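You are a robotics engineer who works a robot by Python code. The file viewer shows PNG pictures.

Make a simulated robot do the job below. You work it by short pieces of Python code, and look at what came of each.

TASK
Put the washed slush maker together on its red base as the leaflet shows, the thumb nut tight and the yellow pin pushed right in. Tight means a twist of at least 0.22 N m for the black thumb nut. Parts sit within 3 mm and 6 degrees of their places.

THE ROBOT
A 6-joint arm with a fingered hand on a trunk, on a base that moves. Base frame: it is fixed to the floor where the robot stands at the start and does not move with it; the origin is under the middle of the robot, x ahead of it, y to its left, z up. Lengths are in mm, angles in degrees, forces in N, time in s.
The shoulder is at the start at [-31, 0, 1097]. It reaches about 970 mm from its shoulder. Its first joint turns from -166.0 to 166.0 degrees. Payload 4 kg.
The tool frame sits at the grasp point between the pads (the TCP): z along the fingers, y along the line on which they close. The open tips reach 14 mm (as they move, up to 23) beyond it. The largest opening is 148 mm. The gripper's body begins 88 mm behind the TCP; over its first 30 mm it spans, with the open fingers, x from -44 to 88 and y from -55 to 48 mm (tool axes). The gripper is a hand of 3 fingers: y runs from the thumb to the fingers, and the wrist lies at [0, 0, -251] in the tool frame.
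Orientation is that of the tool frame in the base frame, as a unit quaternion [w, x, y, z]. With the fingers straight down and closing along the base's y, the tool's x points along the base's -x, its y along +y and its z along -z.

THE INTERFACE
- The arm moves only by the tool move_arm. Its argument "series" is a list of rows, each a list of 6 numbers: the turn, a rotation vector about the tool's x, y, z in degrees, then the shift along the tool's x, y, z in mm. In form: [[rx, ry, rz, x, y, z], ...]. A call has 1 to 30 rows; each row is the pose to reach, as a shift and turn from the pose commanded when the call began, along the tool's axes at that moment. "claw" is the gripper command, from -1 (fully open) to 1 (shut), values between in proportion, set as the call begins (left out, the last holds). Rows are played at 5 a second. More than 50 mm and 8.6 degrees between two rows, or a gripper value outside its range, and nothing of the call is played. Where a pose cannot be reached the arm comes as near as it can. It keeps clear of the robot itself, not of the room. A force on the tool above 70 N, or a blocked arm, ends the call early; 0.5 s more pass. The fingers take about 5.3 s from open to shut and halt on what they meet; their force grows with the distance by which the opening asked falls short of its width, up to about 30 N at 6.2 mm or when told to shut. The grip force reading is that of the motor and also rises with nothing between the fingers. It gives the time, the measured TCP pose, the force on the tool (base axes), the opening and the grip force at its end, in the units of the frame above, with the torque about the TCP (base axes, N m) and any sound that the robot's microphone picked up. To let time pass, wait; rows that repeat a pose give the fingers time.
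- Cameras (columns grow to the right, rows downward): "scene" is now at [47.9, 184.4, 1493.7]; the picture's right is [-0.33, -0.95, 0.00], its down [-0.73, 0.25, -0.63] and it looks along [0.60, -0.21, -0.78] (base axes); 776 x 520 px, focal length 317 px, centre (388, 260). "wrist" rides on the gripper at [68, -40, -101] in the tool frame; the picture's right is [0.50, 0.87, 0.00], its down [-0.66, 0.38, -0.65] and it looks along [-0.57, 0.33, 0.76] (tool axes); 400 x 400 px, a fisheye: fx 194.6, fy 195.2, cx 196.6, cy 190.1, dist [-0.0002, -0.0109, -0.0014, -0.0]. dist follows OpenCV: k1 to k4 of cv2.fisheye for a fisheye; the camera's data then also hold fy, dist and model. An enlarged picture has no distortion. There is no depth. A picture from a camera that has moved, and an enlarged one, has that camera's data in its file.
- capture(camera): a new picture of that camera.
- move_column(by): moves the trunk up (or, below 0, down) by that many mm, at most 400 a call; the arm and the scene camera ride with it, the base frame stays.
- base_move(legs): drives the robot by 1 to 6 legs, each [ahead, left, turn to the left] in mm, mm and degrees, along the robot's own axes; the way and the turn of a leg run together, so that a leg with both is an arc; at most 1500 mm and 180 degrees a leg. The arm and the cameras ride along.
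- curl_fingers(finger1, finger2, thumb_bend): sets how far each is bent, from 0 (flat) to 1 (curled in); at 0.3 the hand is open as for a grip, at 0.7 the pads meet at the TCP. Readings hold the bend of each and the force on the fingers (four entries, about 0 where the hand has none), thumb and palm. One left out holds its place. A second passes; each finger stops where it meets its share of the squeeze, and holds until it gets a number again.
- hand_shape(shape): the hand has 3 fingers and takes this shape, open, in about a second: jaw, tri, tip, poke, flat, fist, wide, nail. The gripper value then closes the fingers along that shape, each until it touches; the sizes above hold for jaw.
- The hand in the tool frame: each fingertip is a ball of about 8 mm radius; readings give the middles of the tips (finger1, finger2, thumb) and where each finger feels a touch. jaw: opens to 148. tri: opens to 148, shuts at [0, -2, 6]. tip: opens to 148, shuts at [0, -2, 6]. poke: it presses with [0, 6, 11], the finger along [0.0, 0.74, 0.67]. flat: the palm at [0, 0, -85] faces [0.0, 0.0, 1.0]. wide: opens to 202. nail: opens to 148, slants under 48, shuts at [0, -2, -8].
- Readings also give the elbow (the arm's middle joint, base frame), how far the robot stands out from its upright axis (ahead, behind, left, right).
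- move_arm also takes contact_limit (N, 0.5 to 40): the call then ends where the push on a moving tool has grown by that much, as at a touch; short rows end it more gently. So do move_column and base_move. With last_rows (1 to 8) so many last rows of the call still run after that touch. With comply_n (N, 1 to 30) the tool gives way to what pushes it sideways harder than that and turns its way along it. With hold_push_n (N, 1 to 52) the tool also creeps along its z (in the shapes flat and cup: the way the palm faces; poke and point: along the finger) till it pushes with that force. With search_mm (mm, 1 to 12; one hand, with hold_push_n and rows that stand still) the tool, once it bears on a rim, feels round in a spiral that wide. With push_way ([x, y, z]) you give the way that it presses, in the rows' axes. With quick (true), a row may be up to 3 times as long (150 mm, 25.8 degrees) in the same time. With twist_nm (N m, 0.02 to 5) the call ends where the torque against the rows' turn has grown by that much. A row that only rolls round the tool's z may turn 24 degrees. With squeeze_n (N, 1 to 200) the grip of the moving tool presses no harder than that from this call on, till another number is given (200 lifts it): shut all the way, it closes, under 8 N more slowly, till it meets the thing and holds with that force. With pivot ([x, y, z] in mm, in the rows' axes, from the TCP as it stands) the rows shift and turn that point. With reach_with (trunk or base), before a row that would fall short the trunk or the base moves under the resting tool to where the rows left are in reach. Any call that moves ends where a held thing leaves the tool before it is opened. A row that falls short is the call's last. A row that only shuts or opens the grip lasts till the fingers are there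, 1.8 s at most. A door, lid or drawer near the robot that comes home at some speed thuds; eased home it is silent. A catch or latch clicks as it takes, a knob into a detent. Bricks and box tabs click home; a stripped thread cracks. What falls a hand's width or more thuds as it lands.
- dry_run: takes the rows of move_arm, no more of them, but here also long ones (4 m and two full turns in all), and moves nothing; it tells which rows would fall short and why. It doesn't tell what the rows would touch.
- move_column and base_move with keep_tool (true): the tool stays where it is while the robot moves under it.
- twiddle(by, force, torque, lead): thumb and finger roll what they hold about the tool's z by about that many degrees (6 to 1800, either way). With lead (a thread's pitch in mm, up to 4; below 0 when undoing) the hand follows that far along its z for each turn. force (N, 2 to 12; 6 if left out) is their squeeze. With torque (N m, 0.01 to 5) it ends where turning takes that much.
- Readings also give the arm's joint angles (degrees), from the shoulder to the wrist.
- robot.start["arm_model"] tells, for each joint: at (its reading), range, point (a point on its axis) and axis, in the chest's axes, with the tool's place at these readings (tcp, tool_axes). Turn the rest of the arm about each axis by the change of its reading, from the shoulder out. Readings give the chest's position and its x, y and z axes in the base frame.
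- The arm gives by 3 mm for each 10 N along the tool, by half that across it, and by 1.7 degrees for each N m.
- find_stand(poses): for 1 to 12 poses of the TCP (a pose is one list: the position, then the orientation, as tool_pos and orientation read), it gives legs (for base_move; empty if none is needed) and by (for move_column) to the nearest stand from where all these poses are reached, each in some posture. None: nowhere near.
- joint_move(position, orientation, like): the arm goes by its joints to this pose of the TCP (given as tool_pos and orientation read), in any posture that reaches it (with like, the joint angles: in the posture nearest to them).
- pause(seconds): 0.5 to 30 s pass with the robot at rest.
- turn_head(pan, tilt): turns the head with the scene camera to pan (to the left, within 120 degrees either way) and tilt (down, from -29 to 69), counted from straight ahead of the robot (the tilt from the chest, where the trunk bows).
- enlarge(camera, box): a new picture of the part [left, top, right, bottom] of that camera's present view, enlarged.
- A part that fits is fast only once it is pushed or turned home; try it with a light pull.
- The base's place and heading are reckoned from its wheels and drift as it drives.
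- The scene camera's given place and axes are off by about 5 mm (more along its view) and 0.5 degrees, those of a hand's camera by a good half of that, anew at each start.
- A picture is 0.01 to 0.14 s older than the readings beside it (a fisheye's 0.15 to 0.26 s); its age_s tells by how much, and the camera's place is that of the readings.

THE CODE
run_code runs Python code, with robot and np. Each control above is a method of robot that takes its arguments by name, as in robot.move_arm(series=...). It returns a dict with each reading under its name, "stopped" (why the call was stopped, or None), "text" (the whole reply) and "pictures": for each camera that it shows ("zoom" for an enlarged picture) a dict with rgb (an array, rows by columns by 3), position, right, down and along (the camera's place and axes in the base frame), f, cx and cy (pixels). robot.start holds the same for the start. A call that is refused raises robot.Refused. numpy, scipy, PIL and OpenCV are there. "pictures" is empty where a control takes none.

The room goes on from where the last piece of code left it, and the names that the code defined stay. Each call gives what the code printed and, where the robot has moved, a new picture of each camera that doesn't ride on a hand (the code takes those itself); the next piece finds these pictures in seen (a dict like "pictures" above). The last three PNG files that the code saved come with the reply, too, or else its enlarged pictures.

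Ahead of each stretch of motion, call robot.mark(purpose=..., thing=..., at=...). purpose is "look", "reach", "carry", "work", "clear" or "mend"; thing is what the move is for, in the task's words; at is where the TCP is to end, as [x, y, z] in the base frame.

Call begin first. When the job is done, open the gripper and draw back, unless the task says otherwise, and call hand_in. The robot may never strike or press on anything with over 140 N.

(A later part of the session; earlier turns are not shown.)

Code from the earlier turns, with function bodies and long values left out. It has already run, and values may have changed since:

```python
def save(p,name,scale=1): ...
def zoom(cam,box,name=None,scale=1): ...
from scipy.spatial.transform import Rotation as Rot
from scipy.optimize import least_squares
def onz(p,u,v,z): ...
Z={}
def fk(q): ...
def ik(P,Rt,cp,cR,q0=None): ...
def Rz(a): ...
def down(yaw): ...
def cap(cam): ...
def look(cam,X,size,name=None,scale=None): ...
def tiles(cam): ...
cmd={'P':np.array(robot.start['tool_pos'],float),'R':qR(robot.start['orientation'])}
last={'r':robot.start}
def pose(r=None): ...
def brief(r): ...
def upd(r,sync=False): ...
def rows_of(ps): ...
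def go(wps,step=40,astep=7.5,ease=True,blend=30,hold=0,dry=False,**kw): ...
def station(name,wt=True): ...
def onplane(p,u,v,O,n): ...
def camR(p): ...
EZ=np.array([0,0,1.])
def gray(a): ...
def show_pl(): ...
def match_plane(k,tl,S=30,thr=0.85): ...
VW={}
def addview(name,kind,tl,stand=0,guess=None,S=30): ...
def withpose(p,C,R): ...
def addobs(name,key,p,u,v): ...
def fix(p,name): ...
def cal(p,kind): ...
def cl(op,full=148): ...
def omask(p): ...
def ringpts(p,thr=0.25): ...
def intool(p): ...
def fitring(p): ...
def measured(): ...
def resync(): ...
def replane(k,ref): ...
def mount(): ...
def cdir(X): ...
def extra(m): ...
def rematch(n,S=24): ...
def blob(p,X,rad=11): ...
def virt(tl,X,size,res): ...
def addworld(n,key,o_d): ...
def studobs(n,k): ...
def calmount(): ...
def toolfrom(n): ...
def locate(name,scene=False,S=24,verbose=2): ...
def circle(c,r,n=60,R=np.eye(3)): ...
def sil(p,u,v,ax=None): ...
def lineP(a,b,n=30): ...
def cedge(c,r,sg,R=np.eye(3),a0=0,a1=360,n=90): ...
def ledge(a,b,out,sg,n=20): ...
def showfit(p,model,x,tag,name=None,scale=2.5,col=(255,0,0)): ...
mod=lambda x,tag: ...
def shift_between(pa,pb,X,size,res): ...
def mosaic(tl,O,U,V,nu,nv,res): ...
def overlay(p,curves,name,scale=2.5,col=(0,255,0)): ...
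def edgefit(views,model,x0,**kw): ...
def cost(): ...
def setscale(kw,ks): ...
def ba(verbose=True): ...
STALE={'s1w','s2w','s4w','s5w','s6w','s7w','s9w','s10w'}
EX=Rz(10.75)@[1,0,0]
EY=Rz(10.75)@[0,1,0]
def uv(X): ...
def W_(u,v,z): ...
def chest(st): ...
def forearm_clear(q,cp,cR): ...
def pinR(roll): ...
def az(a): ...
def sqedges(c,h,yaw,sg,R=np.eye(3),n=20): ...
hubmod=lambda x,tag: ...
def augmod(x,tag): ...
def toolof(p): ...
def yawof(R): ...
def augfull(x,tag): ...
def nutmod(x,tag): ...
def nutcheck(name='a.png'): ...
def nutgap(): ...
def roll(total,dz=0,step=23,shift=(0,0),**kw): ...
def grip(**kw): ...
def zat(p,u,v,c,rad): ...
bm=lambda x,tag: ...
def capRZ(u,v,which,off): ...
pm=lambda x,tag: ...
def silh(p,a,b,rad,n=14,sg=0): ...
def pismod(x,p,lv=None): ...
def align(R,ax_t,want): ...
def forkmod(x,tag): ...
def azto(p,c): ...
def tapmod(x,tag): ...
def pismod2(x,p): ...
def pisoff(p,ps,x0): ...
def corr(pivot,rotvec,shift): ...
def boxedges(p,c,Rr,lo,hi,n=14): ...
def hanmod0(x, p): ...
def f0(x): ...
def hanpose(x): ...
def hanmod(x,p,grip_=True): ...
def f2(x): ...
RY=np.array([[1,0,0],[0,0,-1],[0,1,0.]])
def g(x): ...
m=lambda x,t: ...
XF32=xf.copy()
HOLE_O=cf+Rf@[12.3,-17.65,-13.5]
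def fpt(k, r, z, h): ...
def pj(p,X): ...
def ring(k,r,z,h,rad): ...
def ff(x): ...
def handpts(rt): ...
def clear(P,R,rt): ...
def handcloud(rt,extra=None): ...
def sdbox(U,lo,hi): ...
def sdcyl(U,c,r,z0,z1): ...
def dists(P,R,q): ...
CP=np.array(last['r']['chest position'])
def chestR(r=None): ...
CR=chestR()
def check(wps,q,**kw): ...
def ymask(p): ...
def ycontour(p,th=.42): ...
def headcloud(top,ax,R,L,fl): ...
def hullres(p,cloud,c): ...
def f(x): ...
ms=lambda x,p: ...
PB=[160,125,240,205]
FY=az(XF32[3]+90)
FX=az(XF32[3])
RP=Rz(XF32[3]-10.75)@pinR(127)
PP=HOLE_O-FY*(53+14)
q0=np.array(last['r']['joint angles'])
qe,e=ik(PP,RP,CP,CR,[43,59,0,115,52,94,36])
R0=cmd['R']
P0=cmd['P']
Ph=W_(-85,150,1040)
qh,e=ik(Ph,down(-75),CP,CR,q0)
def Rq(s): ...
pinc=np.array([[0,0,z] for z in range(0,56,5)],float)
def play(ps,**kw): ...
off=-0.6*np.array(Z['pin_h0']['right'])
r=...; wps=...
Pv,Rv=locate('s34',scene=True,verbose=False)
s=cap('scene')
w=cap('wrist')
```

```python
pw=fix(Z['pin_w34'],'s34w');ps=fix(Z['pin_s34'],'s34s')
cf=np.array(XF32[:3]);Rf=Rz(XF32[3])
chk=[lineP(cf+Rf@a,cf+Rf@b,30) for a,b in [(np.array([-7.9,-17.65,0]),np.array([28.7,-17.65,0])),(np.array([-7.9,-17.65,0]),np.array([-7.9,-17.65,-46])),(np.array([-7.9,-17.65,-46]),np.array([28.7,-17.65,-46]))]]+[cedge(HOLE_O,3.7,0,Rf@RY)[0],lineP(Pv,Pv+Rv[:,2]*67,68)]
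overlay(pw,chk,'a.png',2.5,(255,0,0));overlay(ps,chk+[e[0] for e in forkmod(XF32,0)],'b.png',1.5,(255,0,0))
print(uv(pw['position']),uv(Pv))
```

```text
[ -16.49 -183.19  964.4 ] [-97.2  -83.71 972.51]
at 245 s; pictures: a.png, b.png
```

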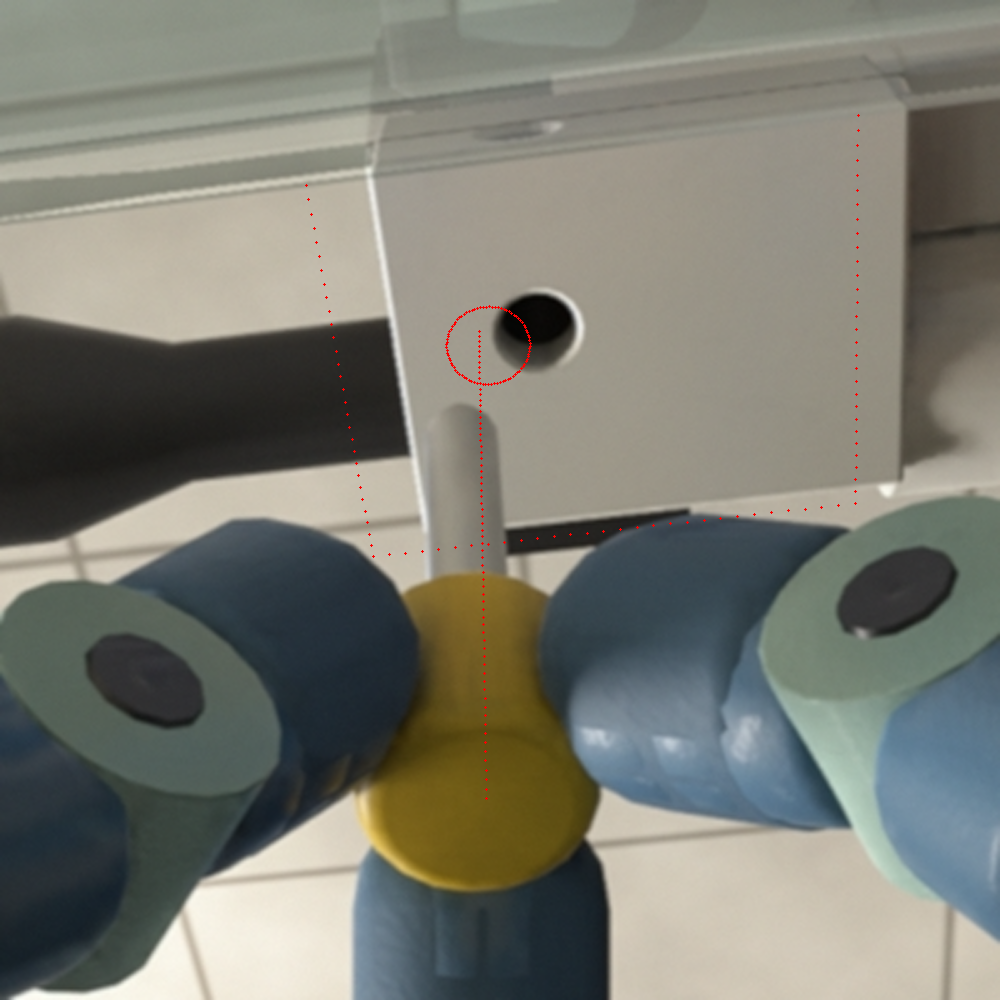

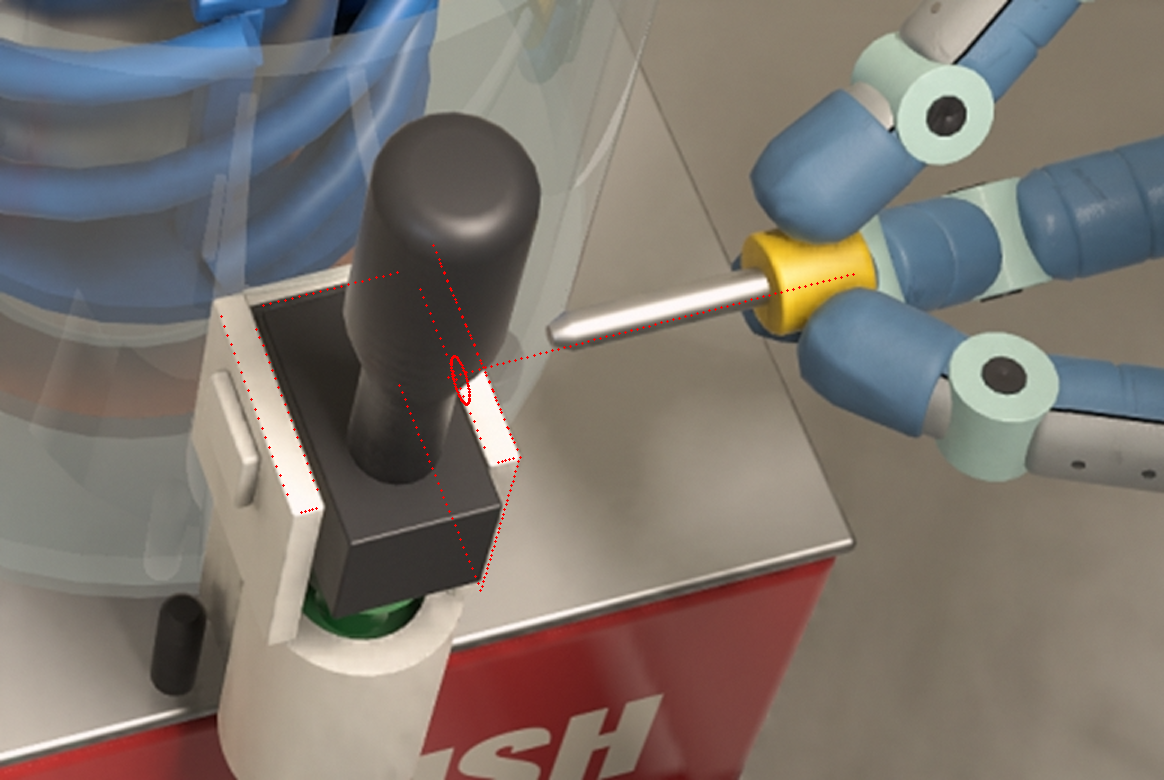

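```python
Z['cor_w34']=zoom('wrist',[285,110,385,210],'a.png',2.5)
Z['han_w34']=zoom('wrist',[110,105,200,195],'b.png',2.5)
Z['hole_w34']=zoom('wrist',[182,112,242,172],'c.png',2.5)
```

```text
at 245 s; pictures: a.png, b.png, c.png
```

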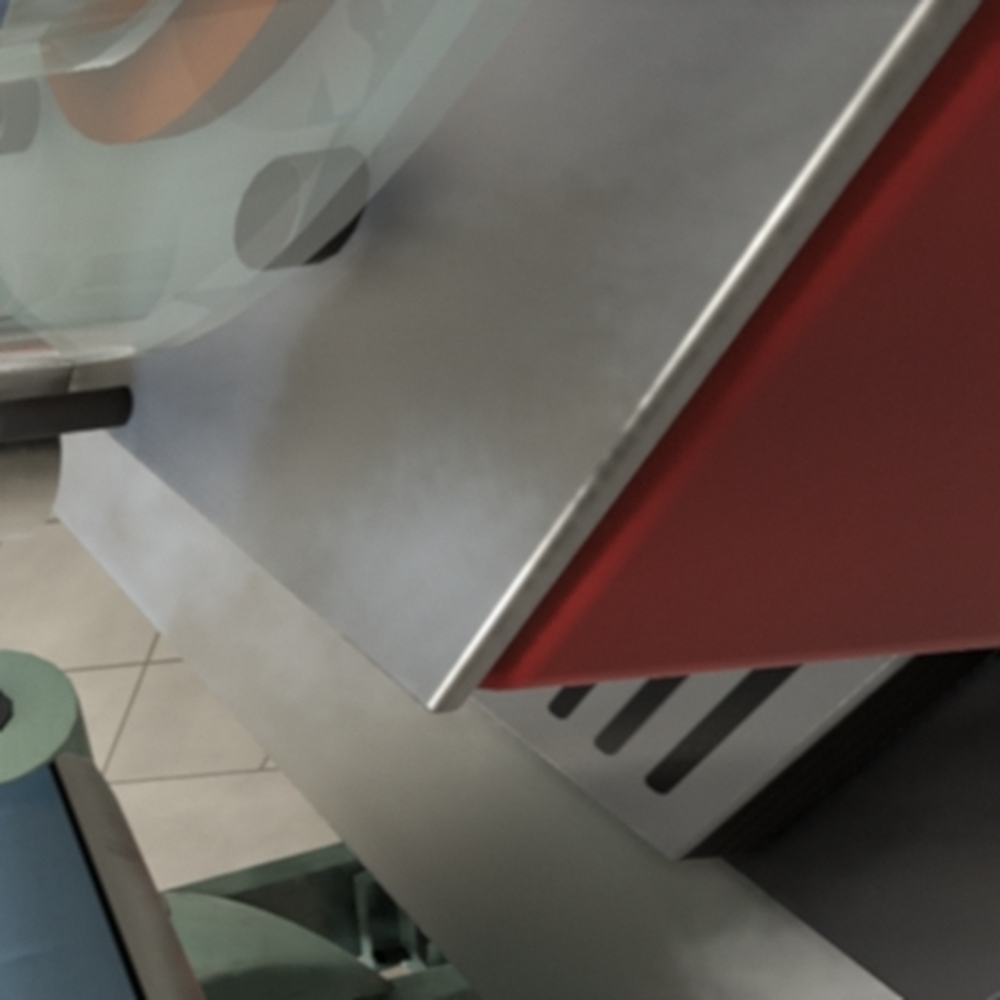

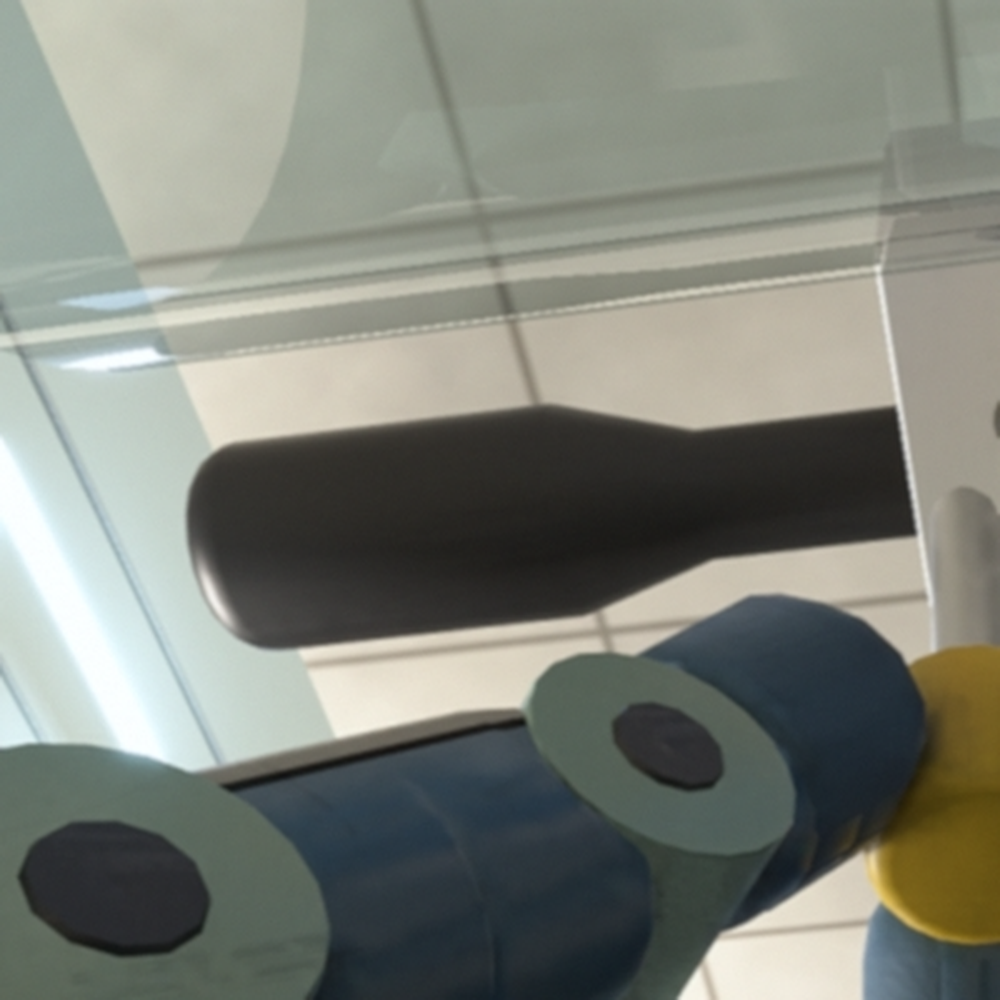

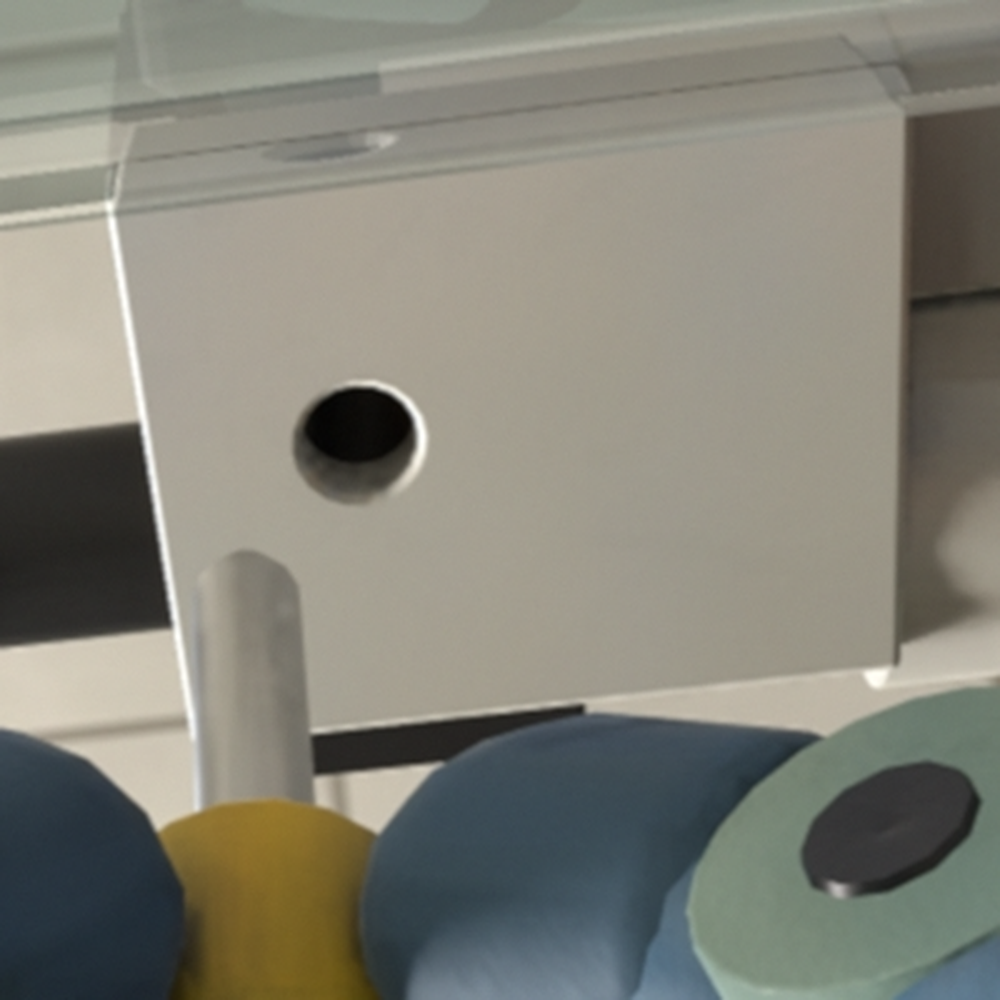

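```python
C0=VW['s34w']['Cc'].copy();RC0=VW['s34w']['Rc'].copy()
def ldist(p,A,B,pts,sc):
    a,b=pj(p,A),pj(p,B);n=np.array([a[1]-b[1],b[0]-a[0]]);n/=np.linalg.norm(n);return ((np.array(pts)+.5)/sc-.5-a)@n
def pdist(p,A,pt,sc): return pj(p,A)-((np.array(pt)+.5)/sc-.5)
def sil2(p,a,b,rad):
    ax=(b-a)/np.linalg.norm(b-a);d=p['position']-a;d=d-(d@ax)*ax;L=np.linalg.norm(d);d/=L;s=np.cross(ax,d);c=rad/L
    return [(a+rad*m,b+rad*m) for m in (c*d+np.sqrt(1-c*c)*s,c*d-np.sqrt(1-c*c)*s)]
def sdist(p,a,b,rad,pts,sc):
    d=np.array([ldist(p,A,B,pts,sc) for A,B in sil2(p,a,b,rad)]);return d[abs(d).argmin(0),np.arange(len(pts))]
COR=onz(ps,851/1.5,541/1.5,868);print(uv(COR))
yc=ycontour(Z['pin_w34'])*2.5;ycw=yc[((yc[:,1]<592)&(abs(yc[:,0]-477)<55))|((yc[:,1]>805))]/2.5
yc=ycontour(Z['pin_s34'],.55)*1.5;ycs=yc[((yc[:,0]<775)&(yc[:,1]<262))|((yc[:,0]<800)&(yc[:,1]>318))|((yc[:,0]>864)&(yc[:,1]<283)&(yc[:,1]>238))]/1.5
def unpack(x):
    C=C0+x[:3];Rc=Rot.from_rotvec(np.radians(x[3:6])).as_matrix()@RC0
    ax=FY+FX*np.radians(x[9])+EZ*np.radians(x[10]);return C,Rc,np.array(x[6:9]),ax/np.linalg.norm(ax)
def f(x,parts=False):
    C,Rc,top,ax=unpack(x);L=x[11];cor=COR+x[12:15]
    wh,wc,wn,wp=[withpose(Z[k],C,Rc) for k in('hole_w34','cor_w34','han_w34','pin_w34')]
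    st=W_(-111.4+x[15],-1.3,1020);Pt,Rt=toolof(wp)
    o=dict(hole=pdist(wh,HOLE_O,(360,442),2.5),top=ldist(wh,cf+Rf@[0,-17.65,0],cf+Rf@[20,-17.65,0],[(109,205),(189,735)],2.5)*.7,
      front=ldist(wh,cf+Rf@[-7.9,-17.65,0],cf+Rf@[-7.9,-17.65,-40],[(313,722),(898,662)],2.5)*.7,
      cor=np.r_[pdist(wc,cor,(428,706),2.5),ldist(wc,cor,cor+EX*50,[(918,0)],2.5),ldist(wc,cor,cor+EY*50,[(110,433)],2.5),pdist(ps,cor,(851,541),1.5)*.5,x[14]/1.],
      han=sdist(wn,st,st+[0,0,30],x[16],[(240,441),(540,405),(290,648),(580,615)],2.5)*.5,
      shw=sdist(wh,top,top+ax*50,x[17],[(196,600),(201,805),(300,590),(313,800)],2.5),
      shs=sdist(ps,top,top+ax*50,x[17],[(570,313),(750,269.5),(580,349),(762,304)],1.5),
      tip=pdist(ps,top+ax*L,(552,336),1.5),
      hw=hullres(wp,headcloud(top,ax,7.75,17.25,1.75),ycw)*.3,hs=hullres(ps,headcloud(top,ax,7.75,17.25,1.75),ycs)*.3,
      pri=np.r_[x[:3]/6,x[3:6]/1,x[15]/.5,(Rt.T@(top+ax*6-Pt)-[0,-.3,6])/[.5,.5,1]])
    return o if parts else np.concatenate(list(o.values()))
s_=least_squares(f,[0,0,4,0,0,0,*(Pv+[0,0,4]),0,0,52,0,0,0,0,11.3,3]);x=s_.x;print(x)
for k,v in f(x,True).items(): print(k,v[:12])
C,Rc,top,ax=unpack(x);tip=top+ax*x[11];F=np.c_[FX,FY,EZ]
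print('tip rel hole',F.T@(tip-HOLE_O),'top',F.T@(top-HOLE_O),'ax deg',np.degrees(F.T@ax))
Pt,Rt=toolof(withpose(Z['pin_w34'],C,Rc));print('tool rel hole',F.T@(Pt-HOLE_O),np.degrees(F.T@Rt[:,2]),'pin in tool',Rt.T@(top-Pt),Rt.T@(tip-Pt),np.degrees(Rot.from_matrix(Rt@cmd['R'].T).as_rotvec())@F)
```

```text
[ -97.92 -104.89  868.  ]
[   1.13    0.93    6.34   -0.92    0.4     0.82  671.72 -215.85  978.97    0.74   -0.02   51.12   -2.21    2.17    4.06    0.59   11.13    2.84]
hole [ 1.82 -1.84]
top [3.52 0.28]
front [-4.24 -0.21]
cor [-1.7  -1.02 -1.71 -0.37 -1.56  0.85  4.06]
han [ 0.89 -0.2   0.8  -0.09]
shw [-0.67 -0.02  0.29 -0.03]
shs [-0.67  0.16 -0.15  1.18]
tip [-0.04 -0.15]
hw [-0.12 -0.16 -0.2  -0.23 -0.16 -0.16 -0.13 -0.18 -0.13 -0.28 -0.35 -0.32]
hs [ 0.07  0.02  0.12  0.15  0.11  0.12  0.09  0.05 -0.13 -0.29 -0.51 -0.71]
pri [ 0.19  0.16  1.06 -0.92  0.4   0.82  1.17 -2.94  0.68  0.53]
tip rel hole [  0.18 -13.89   7.33] top [ -0.49 -65.01   7.34] ax deg [ 0.74 57.29 -0.02]
tool rel hole [  0.9  -65.53   6.58] [-1.11 57.28 -0.95] pin in tool [-1.56  0.24  0.54] [-0.76 -1.44 51.63] [-0.96  0.83  1.11]
at 245 s; pictures: none, as the robot has not moved
```

```python
xfs=edgefit([(ps,ps)],forkmod,XF32,ranges=(3,2),prior=[1,1,.01,.01]);print(uv(xfs[:3]),uv(XF32[:3]))
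cf=np.array(xfs[:3])
def f(x,parts=False):
    C,Rc,top,ax=unpack(x);L=x[11];cor=COR+x[12:15];H=cf+Rf@[12.3+x[18],-17.65,-13.3+x[19]]
    wh,wc,wn,wp=[withpose(Z[k],C,Rc) for k in('hole_w34','cor_w34','han_w34','pin_w34')]
    st=W_(-111.4+x[15],-1.3,1020);Pt,Rt=toolof(wp)
    o=dict(hole=pdist(wh,H,(360,442),2.5),top=ldist(wh,cf+Rf@[0,-17.65,0],cf+Rf@[20,-17.65,0],[(107,205),(187,735)],2.5)*.7,
      front=ldist(wh,cf+Rf@[-7.9,-17.65,0],cf+Rf@[-7.9,-17.65,-40],[(313,722),(898,662)],2.5)*.7,
      cor=np.r_[pdist(wc,cor,(428,706),2.5),ldist(wc,cor,cor+EX*50,[(918,0)],2.5),ldist(wc,cor,cor+EY*50,[(110,433)],2.5),pdist(ps,cor,(851,541),1.5)*.5,x[14]/20.],
      han=sdist(wn,st,st+[0,0,30],x[16],[(240,441),(540,405),(290,648),(580,615)],2.5)*.5,
      shw=sdist(wh,top,top+ax*50,x[17],[(196,600),(201,805),(300,590),(313,800)],2.5),
      shs=sdist(ps,top,top+ax*50,x[17],[(570,313),(750,269.5),(580,349),(762,304)],1.5),
      tip=pdist(ps,top+ax*L,(552,336),1.5),
      hw=hullres(wp,headcloud(top,ax,7.75,17.25,1.75),ycw)*.3,hs=hullres(ps,headcloud(top,ax,7.75,17.25,1.75),ycs)*.3,
      pri=np.r_[x[:3]/6,x[3:6]/1,x[15]/.5,(Rt.T@(top+ax*6-Pt)-[0,-.3,6])/[.5,.5,1],x[18:20]/.5])
    return o if parts else np.concatenate(list(o.values()))
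s_=least_squares(f,[*x[:18],0,0]);x=s_.x;print(x)
for k,v in f(x,True).items(): print(k,v[:12])
H=cf+Rf@[12.3+x[18],-17.65,-13.3+x[19]];print(uv(COR+x[12:15]))
C,Rc,top,ax=unpack(x);tip=top+ax*x[11]
print('tip rel hole',F.T@(tip-H),'top',F.T@(top-H),'ax deg',np.degrees(F.T@ax))
Pt,Rt=toolof(withpose(Z['pin_w34'],C,Rc));print('tool rel hole',F.T@(Pt-H),np.degrees(F.T@Rt[:,2]),'pin in tool',Rt.T@(top-Pt),Rt.T@(tip-Pt),np.degrees(Rot.from_matrix(Rt@cmd['R'].T).as_rotvec())@F)
```

```text
fit [ 644.52 -136.95  985.13   11.11] n 83 med px 0.78
[-110.66   -0.96  985.13] [-110.99   -0.96  985.13]
[  -0.09    1.5     7.02   -0.99    0.32    0.66  671.48 -215.63  979.37    0.77   -0.09   50.98   -2.18    2.18    5.55    0.54   11.06    2.82
   -0.64    0.42]
hole [ 0.19 -0.44]
top [ 1.51 -1.35]
front [-3.11  0.91]
cor [-1.66 -0.77 -1.32  0.34 -1.04 -0.44  0.28]
han [ 0.85 -0.22  0.77 -0.11]
shw [-0.61  0.07  0.3  -0.01]
shs [-0.54  0.28 -0.14  1.19]
tip [-0.02 -0.08]
hw [-0.27 -0.31 -0.35 -0.38 -0.31 -0.31 -0.28 -0.33 -0.28 -0.43 -0.5  -0.47]
hs [ 0.08  0.03  0.13  0.16  0.12  0.11  0.08 -0.01 -0.19 -0.38 -0.61 -0.81]
pri [-0.02  0.25  1.17 -0.99  0.32  0.66  1.09 -1.92  0.05 -0.25 -1.29  0.84]
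[ -99.66 -102.34  873.55]
tip rel hole [  0.31 -13.78   7.04] top [ -0.37 -64.75   7.12] ax deg [ 0.77 57.29 -0.09]
tool rel hole [  0.39 -64.5    6.42] [-0.95 57.28 -1.03] pin in tool [-1.04 -0.08 -0.24] [-0.34 -1.69 50.7 ] [-1.04  0.78  0.95]
at 245 s; pictures: none, as the robot has not moved
```

```python
def f3(x):
    o=f(x,True);o['cor']=x[12:15]*.1;return np.concatenate(list(o.values()))
s3=least_squares(f3,x);x3=s3.x;print(x3)
for k,v in f(x3,True).items(): print(k,v[:12])
H3=cf+Rf@[12.3+x3[18],-17.65,-13.3+x3[19]];_,_,top3,ax3=unpack(x3);tip3=top3+ax3*x3[11]
print('tip rel hole',F.T@(tip3-H3),'top',F.T@(top3-H3),'ax deg',np.degrees(F.T@ax3))
```

```text
[   1.43    2.48    7.12   -0.6    -0.28    1.25  671.83 -215.61  979.      0.4     0.2    50.99    0.     -0.      0.     -0.43   11.07    2.83
   -0.75    0.36]
hole [ 0.16 -0.5 ]
top [ 0.87 -0.31]
front [-1.86  0.13]
cor [ 22.03   4.14 -45.98  -9.2    0.08   0.08   0.  ]
han [-0.11 -0.38 -0.19 -0.33]
shw [-0.57  0.    0.32 -0.06]
shs [-0.47 -0.13 -0.05  0.78]
tip [0.01 0.06]
hw [-0.17 -0.22 -0.26 -0.27 -0.21 -0.21 -0.18 -0.23 -0.18 -0.34 -0.4  -0.37]
hs [-0.06 -0.1   0.    0.03 -0.01 -0.04 -0.07 -0.18 -0.37 -0.57 -0.81 -1.01]
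pri [ 0.24  0.41  1.19 -0.6  -0.28  1.25 -0.86 -2.23  0.29 -0.07 -1.49  0.73]
tip rel hole [  0.43 -13.81   6.99] top [  0.08 -64.8    6.8 ] ax deg [ 0.4  57.29  0.2 ]
at 245 s; pictures: none, as the robot has not moved
```

```python
P0=cmd['P'];R0=cmd['R']
robot.mark(purpose='carry',thing='yellow pin',at=[round(v) for v in P0+F@[-.4,11,-7]])
r=go([(P0+F@[-.4,6,-7],R0),(P0+F@[-.4,11,-7],R0)],step=5,blend=3,hold=2)
s=cap('scene');w=cap('wrist')
Z['hole_w35']=zoom('wrist',[172,118,232,178],'a.png',2.5)
Z['pin_s35']=look('scene',HOLE_O-FY*25,130,'b.png',1.5)
```

```text
stopped: None | time: 246.0 | tool_pos: [670.1, -205.3, 964.5] | force: [0.0, 0.0, -0.8] | torque: [0.02, 0.02, 0.0] | opening: 11.9 | grip_force: 7.9 | finger forces: [7.1, 7.0, 0.0, 0.0, 7.8, 0.1] | fingertips: [[10.5, 6.0, 5.8], [-10.8, 6.7, 5.8], [0.1, -13.5, 4.8]] | joint angles: [47.0, 60.0, 0.0, 110.7, 47.4, 96.3, 40.0] | chest position: [332.1, -227.1, 1169.9]
   > mean force: [-0.03, 0.12, -0.31]
   > touch: [[6.8, 2.4, 5.6], [-6.2, 2.9, 6.1], [0.0, -7.7, 6.6]]
   > joints allow a turn about the tool's z of: [130.0, -210.0]
   err [ 0.03  1.69 -0.13] [-0.37  0.19  0.39]
at 246 s; pictures: scene, a.png, b.png
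```

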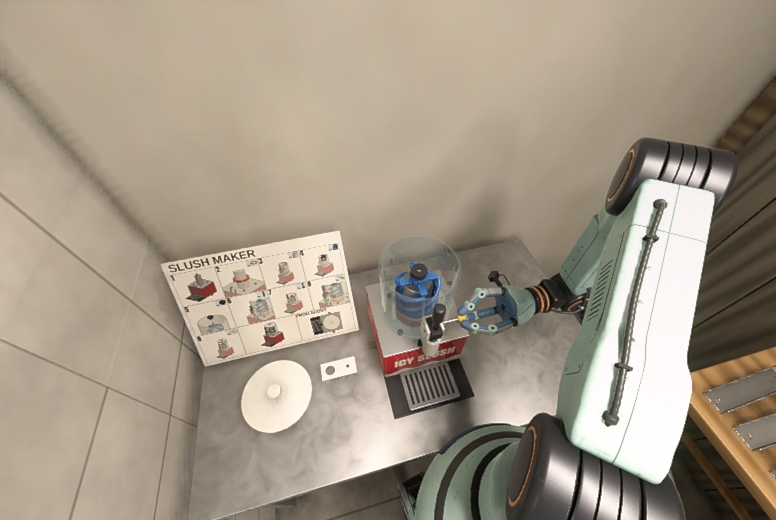

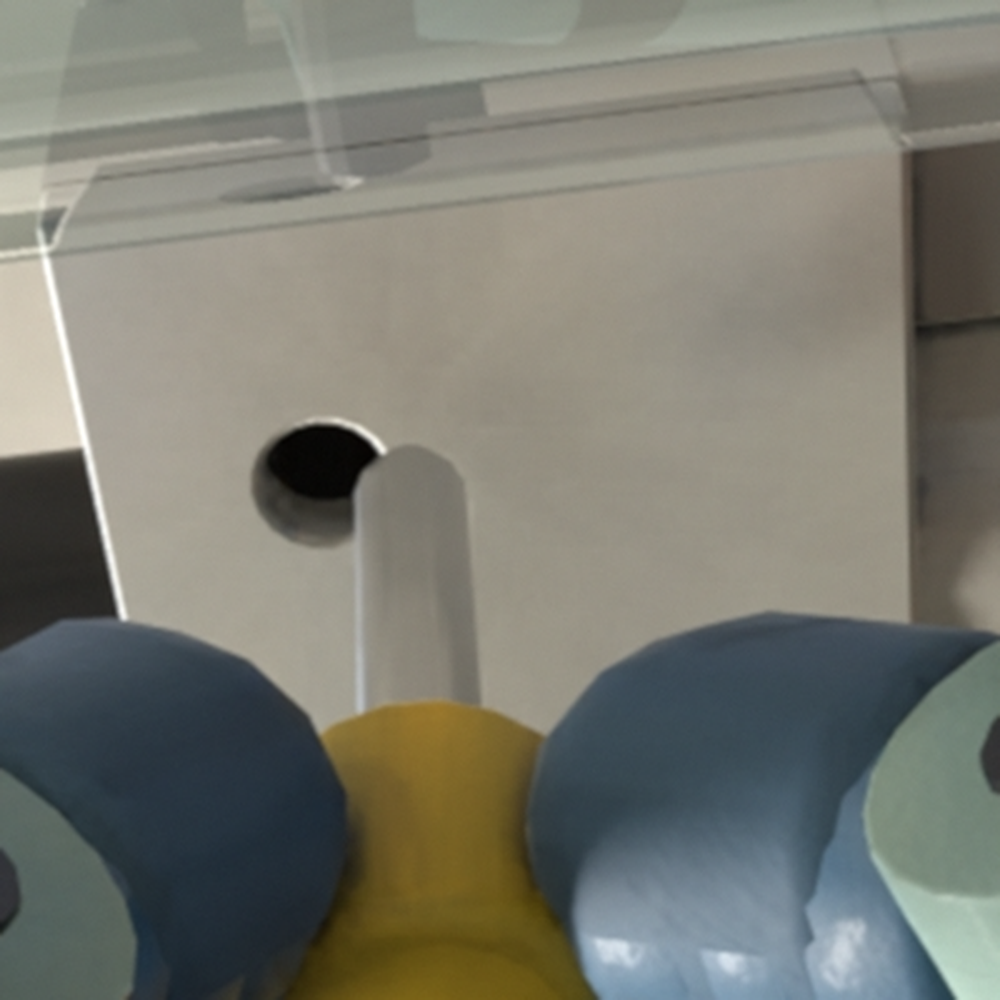

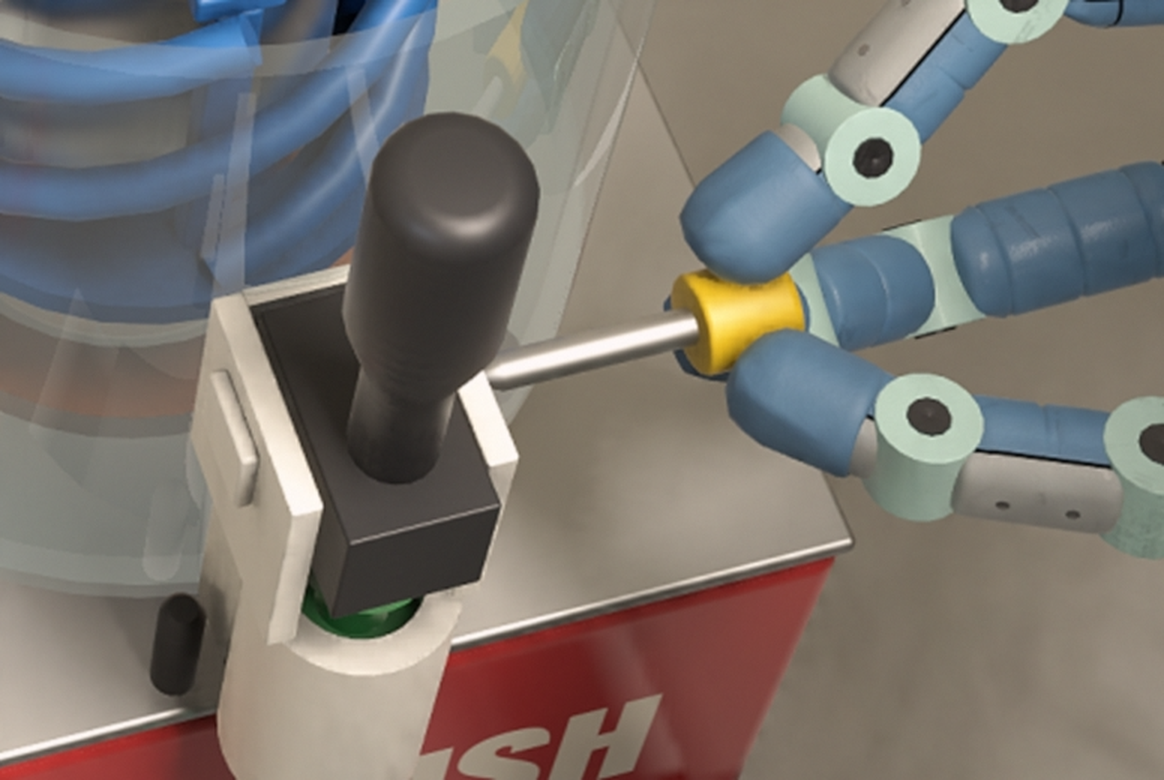

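```python
print(Z['pin_w34'].get('age_s'),Z['hole_w35'].get('age_s'),Z['pin_s34'].get('age_s'))
VW['s34w']['obs']={};STALE.add('s34w') if isinstance(STALE,set) else STALE.append('s34w')
r=upd(robot.pause(seconds=0.5));brief(r)
s=cap('scene');w=cap('wrist')
Z['hole_w36']=zoom('wrist',[172,118,232,178],'a.png',2.5);Z['pin_w36']=zoom('wrist',[155,110,245,200])
Z['pin_s36']=look('scene',HOLE_O-FY*25,130,'b.png',1.5)
pw=cal(Z['hole_w36'],'wrist');overlay(pw,chk[:4],'c.png',2.5,(255,0,0))
```

```text
0.231 0.236 0.047
stopped: None | time: 246.5 | tool_pos: [670.1, -205.4, 964.5] | force: [0.0, -0.6, 0.7] | torque: [0.0, 0.0, -0.05] | opening: 12.0 | grip_force: 8.1 | finger forces: [6.8, 7.2, 0.0, 0.1, 8.1, 0.0] | fingertips: [[10.5, 6.0, 5.8], [-10.8, 6.7, 5.8], [-0.7, -14.6, 6.8]] | joint angles: [47.0, 60.0, 0.0, 110.7, 47.3, 96.2, 40.0] | chest position: [332.1, -227.1, 1169.9]
   > mean force: [0.27, 0.2, -0.34]
   > touch: [[7.5, 3.0, 6.7], [-6.7, 2.9, 5.8], [0.4, -8.7, 5.7]]
at 247 s; pictures: scene, a.png, b.png, c.png
```

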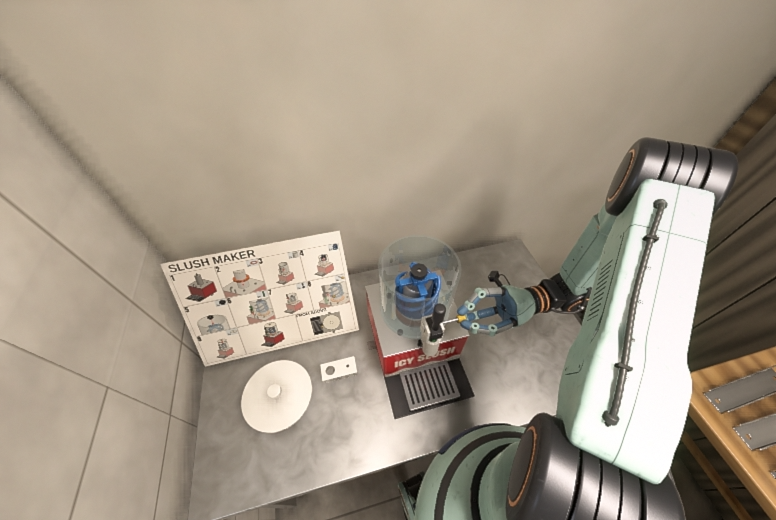

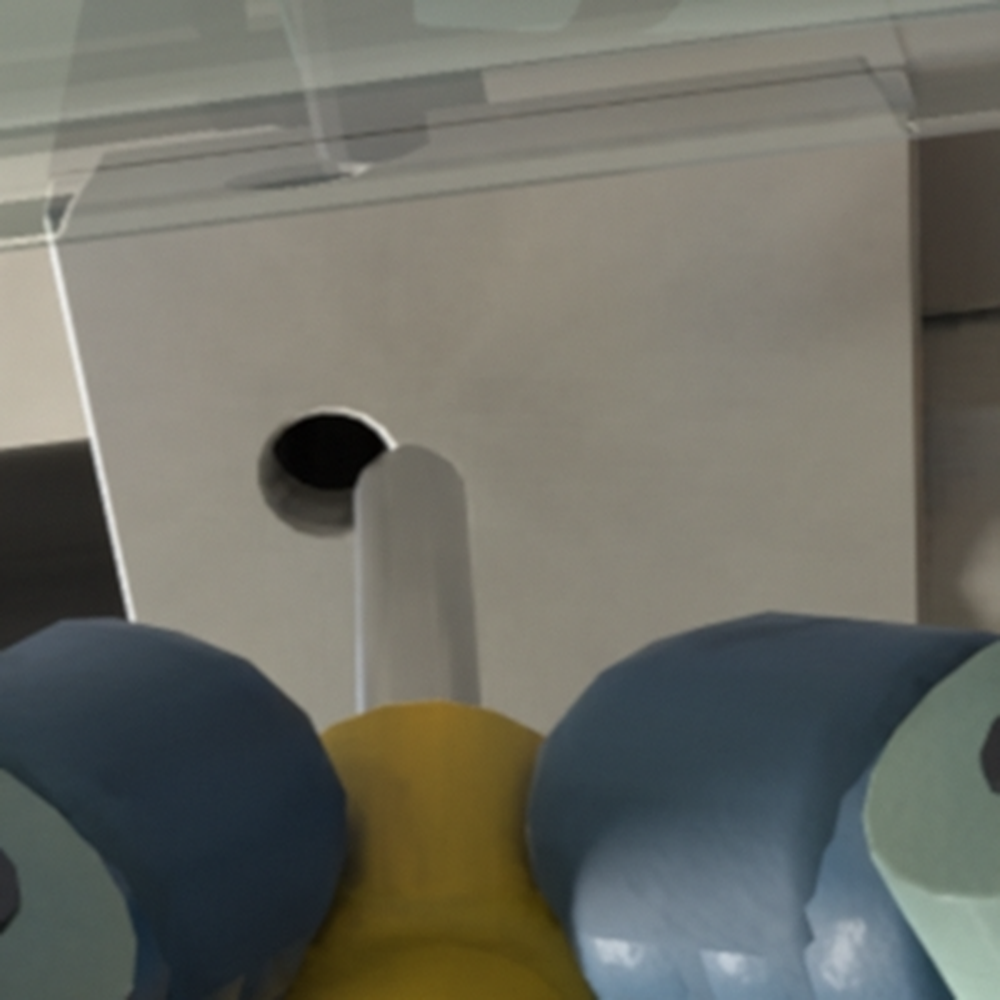

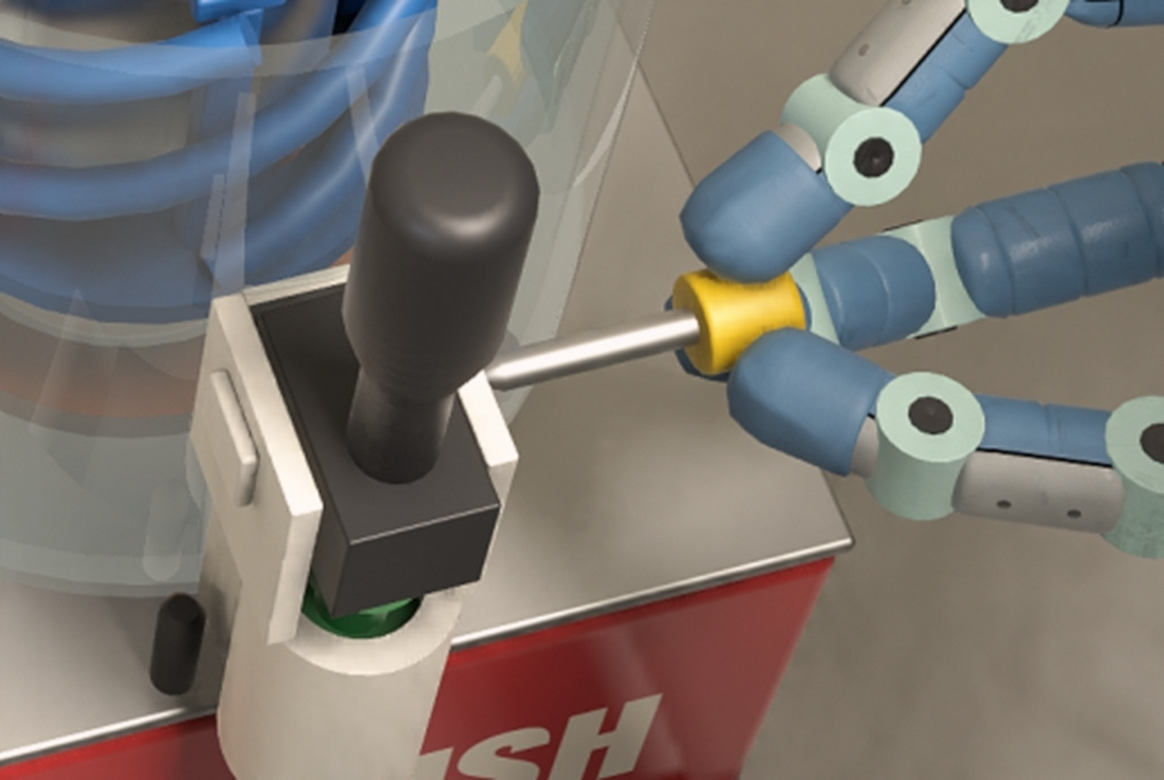

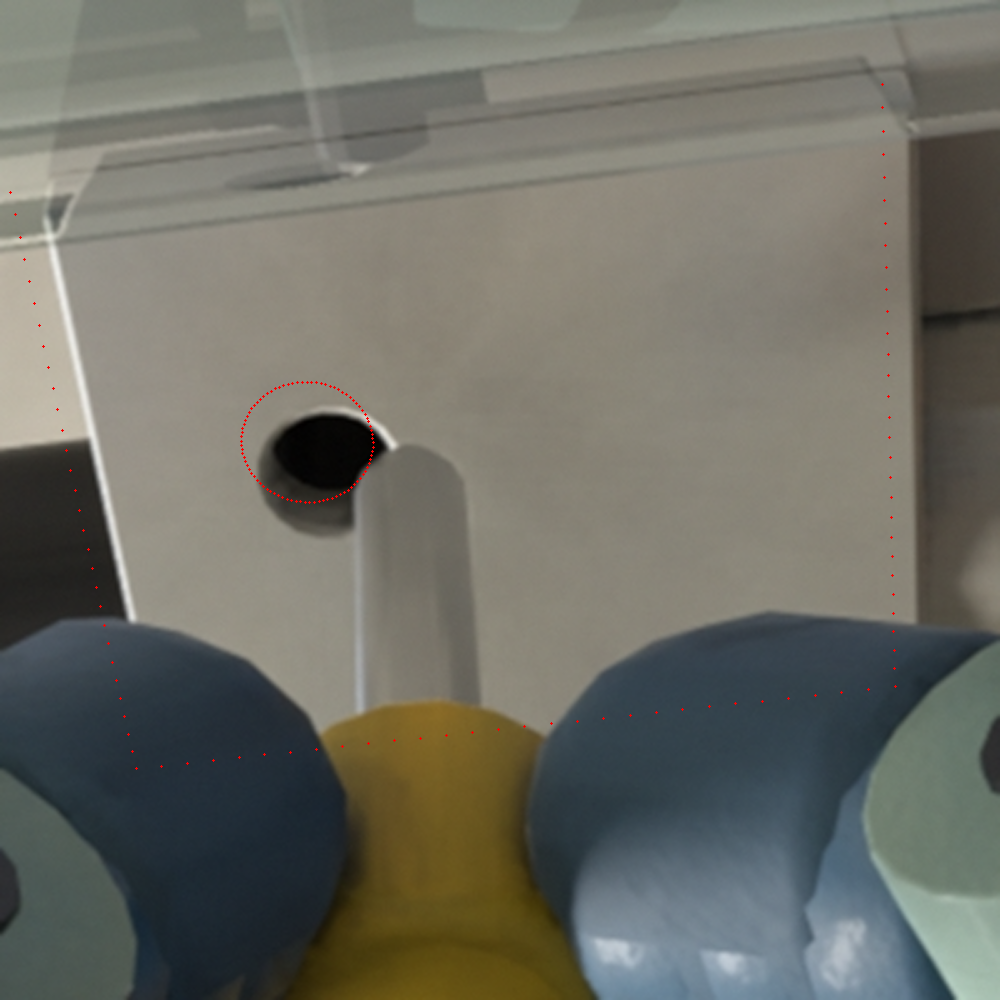

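```python
ps=fix(Z['pin_s36'],'s34s');pw=cal(Z['hole_w36'],'wrist');C0=pw['position'].copy();RC0=camR(pw).copy()
xfs=edgefit([(ps,ps)],forkmod,XF32,ranges=(3,2),prior=[1,1,.01,.01]);cf=np.array(xfs[:3])
H=cf+Rf@[11.9,-17.65,-13.0]
yc=ycontour(Z['pin_w36'])*2.5;ycw=yc[((yc[:,1]<592)&(abs(yc[:,0]-477)<55))|((yc[:,1]>805))]/2.5
yc=ycontour(Z['pin_s36'],.55)*1.5;ycs=yc[((yc[:,0]<705)&(yc[:,1]<303))|((yc[:,0]<728)&(yc[:,1]>358))|((yc[:,0]>793)&(yc[:,1]<323)&(yc[:,1]>278))]/1.5
def f(x,parts=False):
    C,Rc,top,ax=unpack(x)
    wh,wp=[withpose(Z[k],C,Rc) for k in('hole_w36','pin_w36')];Pt,Rt=toolof(wp)
    o=dict(hole=pdist(wh,H,(329,471),2.5),top=ldist(wh,cf+Rf@[0,-17.65,0],cf+Rf@[20,-17.65,0],[(49,240),(128,618)],2.5)*.5,
      shw=sdist(wh,top,top+ax*50,x[11],[(354,495),(357,705),(466,490),(481,703)],2.5),
      shs=sdist(ps,top,top+ax*50,x[11],[(510,352),(680,310),(515,388),(692,344)],1.5),
      hw=hullres(wp,headcloud(top,ax,7.75,17.25,1.75),ycw)*.3,hs=hullres(ps,headcloud(top,ax,7.75,17.25,1.75),ycs)*.3,
      pri=np.r_[x[:3]/2,x[3:6]/.5,(Rt.T@(top+ax*6-Pt)-[0,-.3,6])/[.7,.7,1]])
    return o if parts else np.concatenate(list(o.values()))
s_=least_squares(f,[0,0,0,0,0,0,*cmd['P'],0,0,3]);x=s_.x;print(x)
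for k,v in f(x,True).items(): print(k,v[:12])
C,Rc,top,ax=unpack(x);tip=top+ax*51.4
print('tip rel hole',F.T@(tip-H),'top',F.T@(top-H),'ax deg',np.degrees(F.T@ax))
Pt,Rt=toolof(withpose(Z['pin_w36'],C,Rc));print('tool rel hole',F.T@(Pt-H),np.degrees(F.T@Rt[:,2]),'pin in tool',Rt.T@(top-Pt),Rt.T@(tip-Pt),np.degrees(Rot.from_matrix(Rt@cmd['R'].T).as_rotvec())@F)
```

```text
fit [ 643.87 -137.05  985.13   11.11] n 77 med px 0.44
[   2.6     3.28    1.63    0.06   -0.1     0.97  673.14 -205.98  966.51   -5.74    1.38    3.06]
hole [0.42 0.92]
top [0.48 0.14]
shw [-0.76 -0.44  0.87  0.03]
shs [ 11.62   1.14 -12.15   4.06]
hw [ 0.19  0.09  0.09  0.1   0.05  0.02 -0.01 -0.01  0.07  0.08  0.05  0.02]
hs [-0.17 -0.09  0.06  0.2   0.28  0.35  0.36  0.36  0.36  0.2  -0.15 -0.6 ]
pri [ 1.3   1.64  0.82  0.12 -0.2   1.93  0.2  -0.95 -1.6 ]
tip rel hole [-1.6  -4.5  -4.38] top [  3.53 -55.63  -5.61] ax deg [-5.71 56.99  1.37]
tool rel hole [  2.32 -54.07  -6.13] [-1.12 57.28 -0.27] pin in tool [ 0.63 -1.12 -1.58] [-3.54  0.19 49.63] [-0.27  0.04  1.12]
at 247 s; pictures: none, as the robot has not moved
```

```python
def cline(p,a,b,pts,sc):
    d=ldist(p,a,b,pts,sc);return (d[:2]+d[2:])/2*1.4
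_sd=sdist
sdist=lambda p,a,b,rad,pts,sc:cline(p,a,b,pts,sc)
s_=least_squares(f,[0,0,0,0,0,0,*cmd['P'],0,0,3]);sdist=_sd
s_=least_squares(f,s_.x);x=s_.x;print(x)
for k,v in f(x,True).items(): print(k,v[:12])
C,Rc,top,ax=unpack(x);tip=top+ax*51.4
print('tip rel hole',F.T@(tip-H),'top',F.T@(top-H),'ax deg',np.degrees(F.T@ax))
Pt,Rt=toolof(withpose(Z['pin_w36'],C,Rc));print('tool rel hole',F.T@(Pt-H),np.degrees(F.T@Rt[:,2]),'pin in tool',Rt.T@(top-Pt),Rt.T@(tip-Pt),np.degrees(Rot.from_matrix(Rt@cmd['R'].T).as_rotvec())@F)
cv=[lineP(top,tip,52),headcloud(top,ax,7.75,17.25,1.75)[-144:],cedge(H,3.7,0,Rf@RY)[0]]
overlay(withpose(Z['hole_w36'],C,Rc),cv,'a.png',2.5,(255,0,0));overlay(ps,cv,'b.png',1.5,(255,0,0))
```

```text
[   2.52    0.24    1.69   -0.15    0.01    0.35  671.98 -207.16  966.63    0.42    0.7     2.96]
hole [-0.09  0.56]
top [ 0.15 -0.21]
shw [-0.6  -0.85  0.49  0.44]
shs [-1.58 -0.27  0.5   1.86]
hw [-0.07 -0.16 -0.16 -0.15 -0.2  -0.24 -0.26 -0.27 -0.2  -0.17 -0.22 -0.24]
hs [-0.05 -0.02  0.09  0.19  0.22  0.25  0.2   0.18  0.21  0.1  -0.1  -0.48]
pri [ 1.26  0.12  0.85 -0.3   0.01  0.7  -1.26 -0.09 -0.42]
tip rel hole [ 2.54 -5.16 -4.87] top [  2.16 -56.56  -5.5 ] ax deg [ 0.42 57.29  0.7 ]
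tool rel hole [  2.74 -56.14  -6.2 ] [-0.51 57.29 -0.46] pin in tool [-0.88 -0.21 -0.42] [-0.85 -1.54 50.96] [-0.46  0.19  0.51]
at 247 s; pictures: a.png, b.png
```

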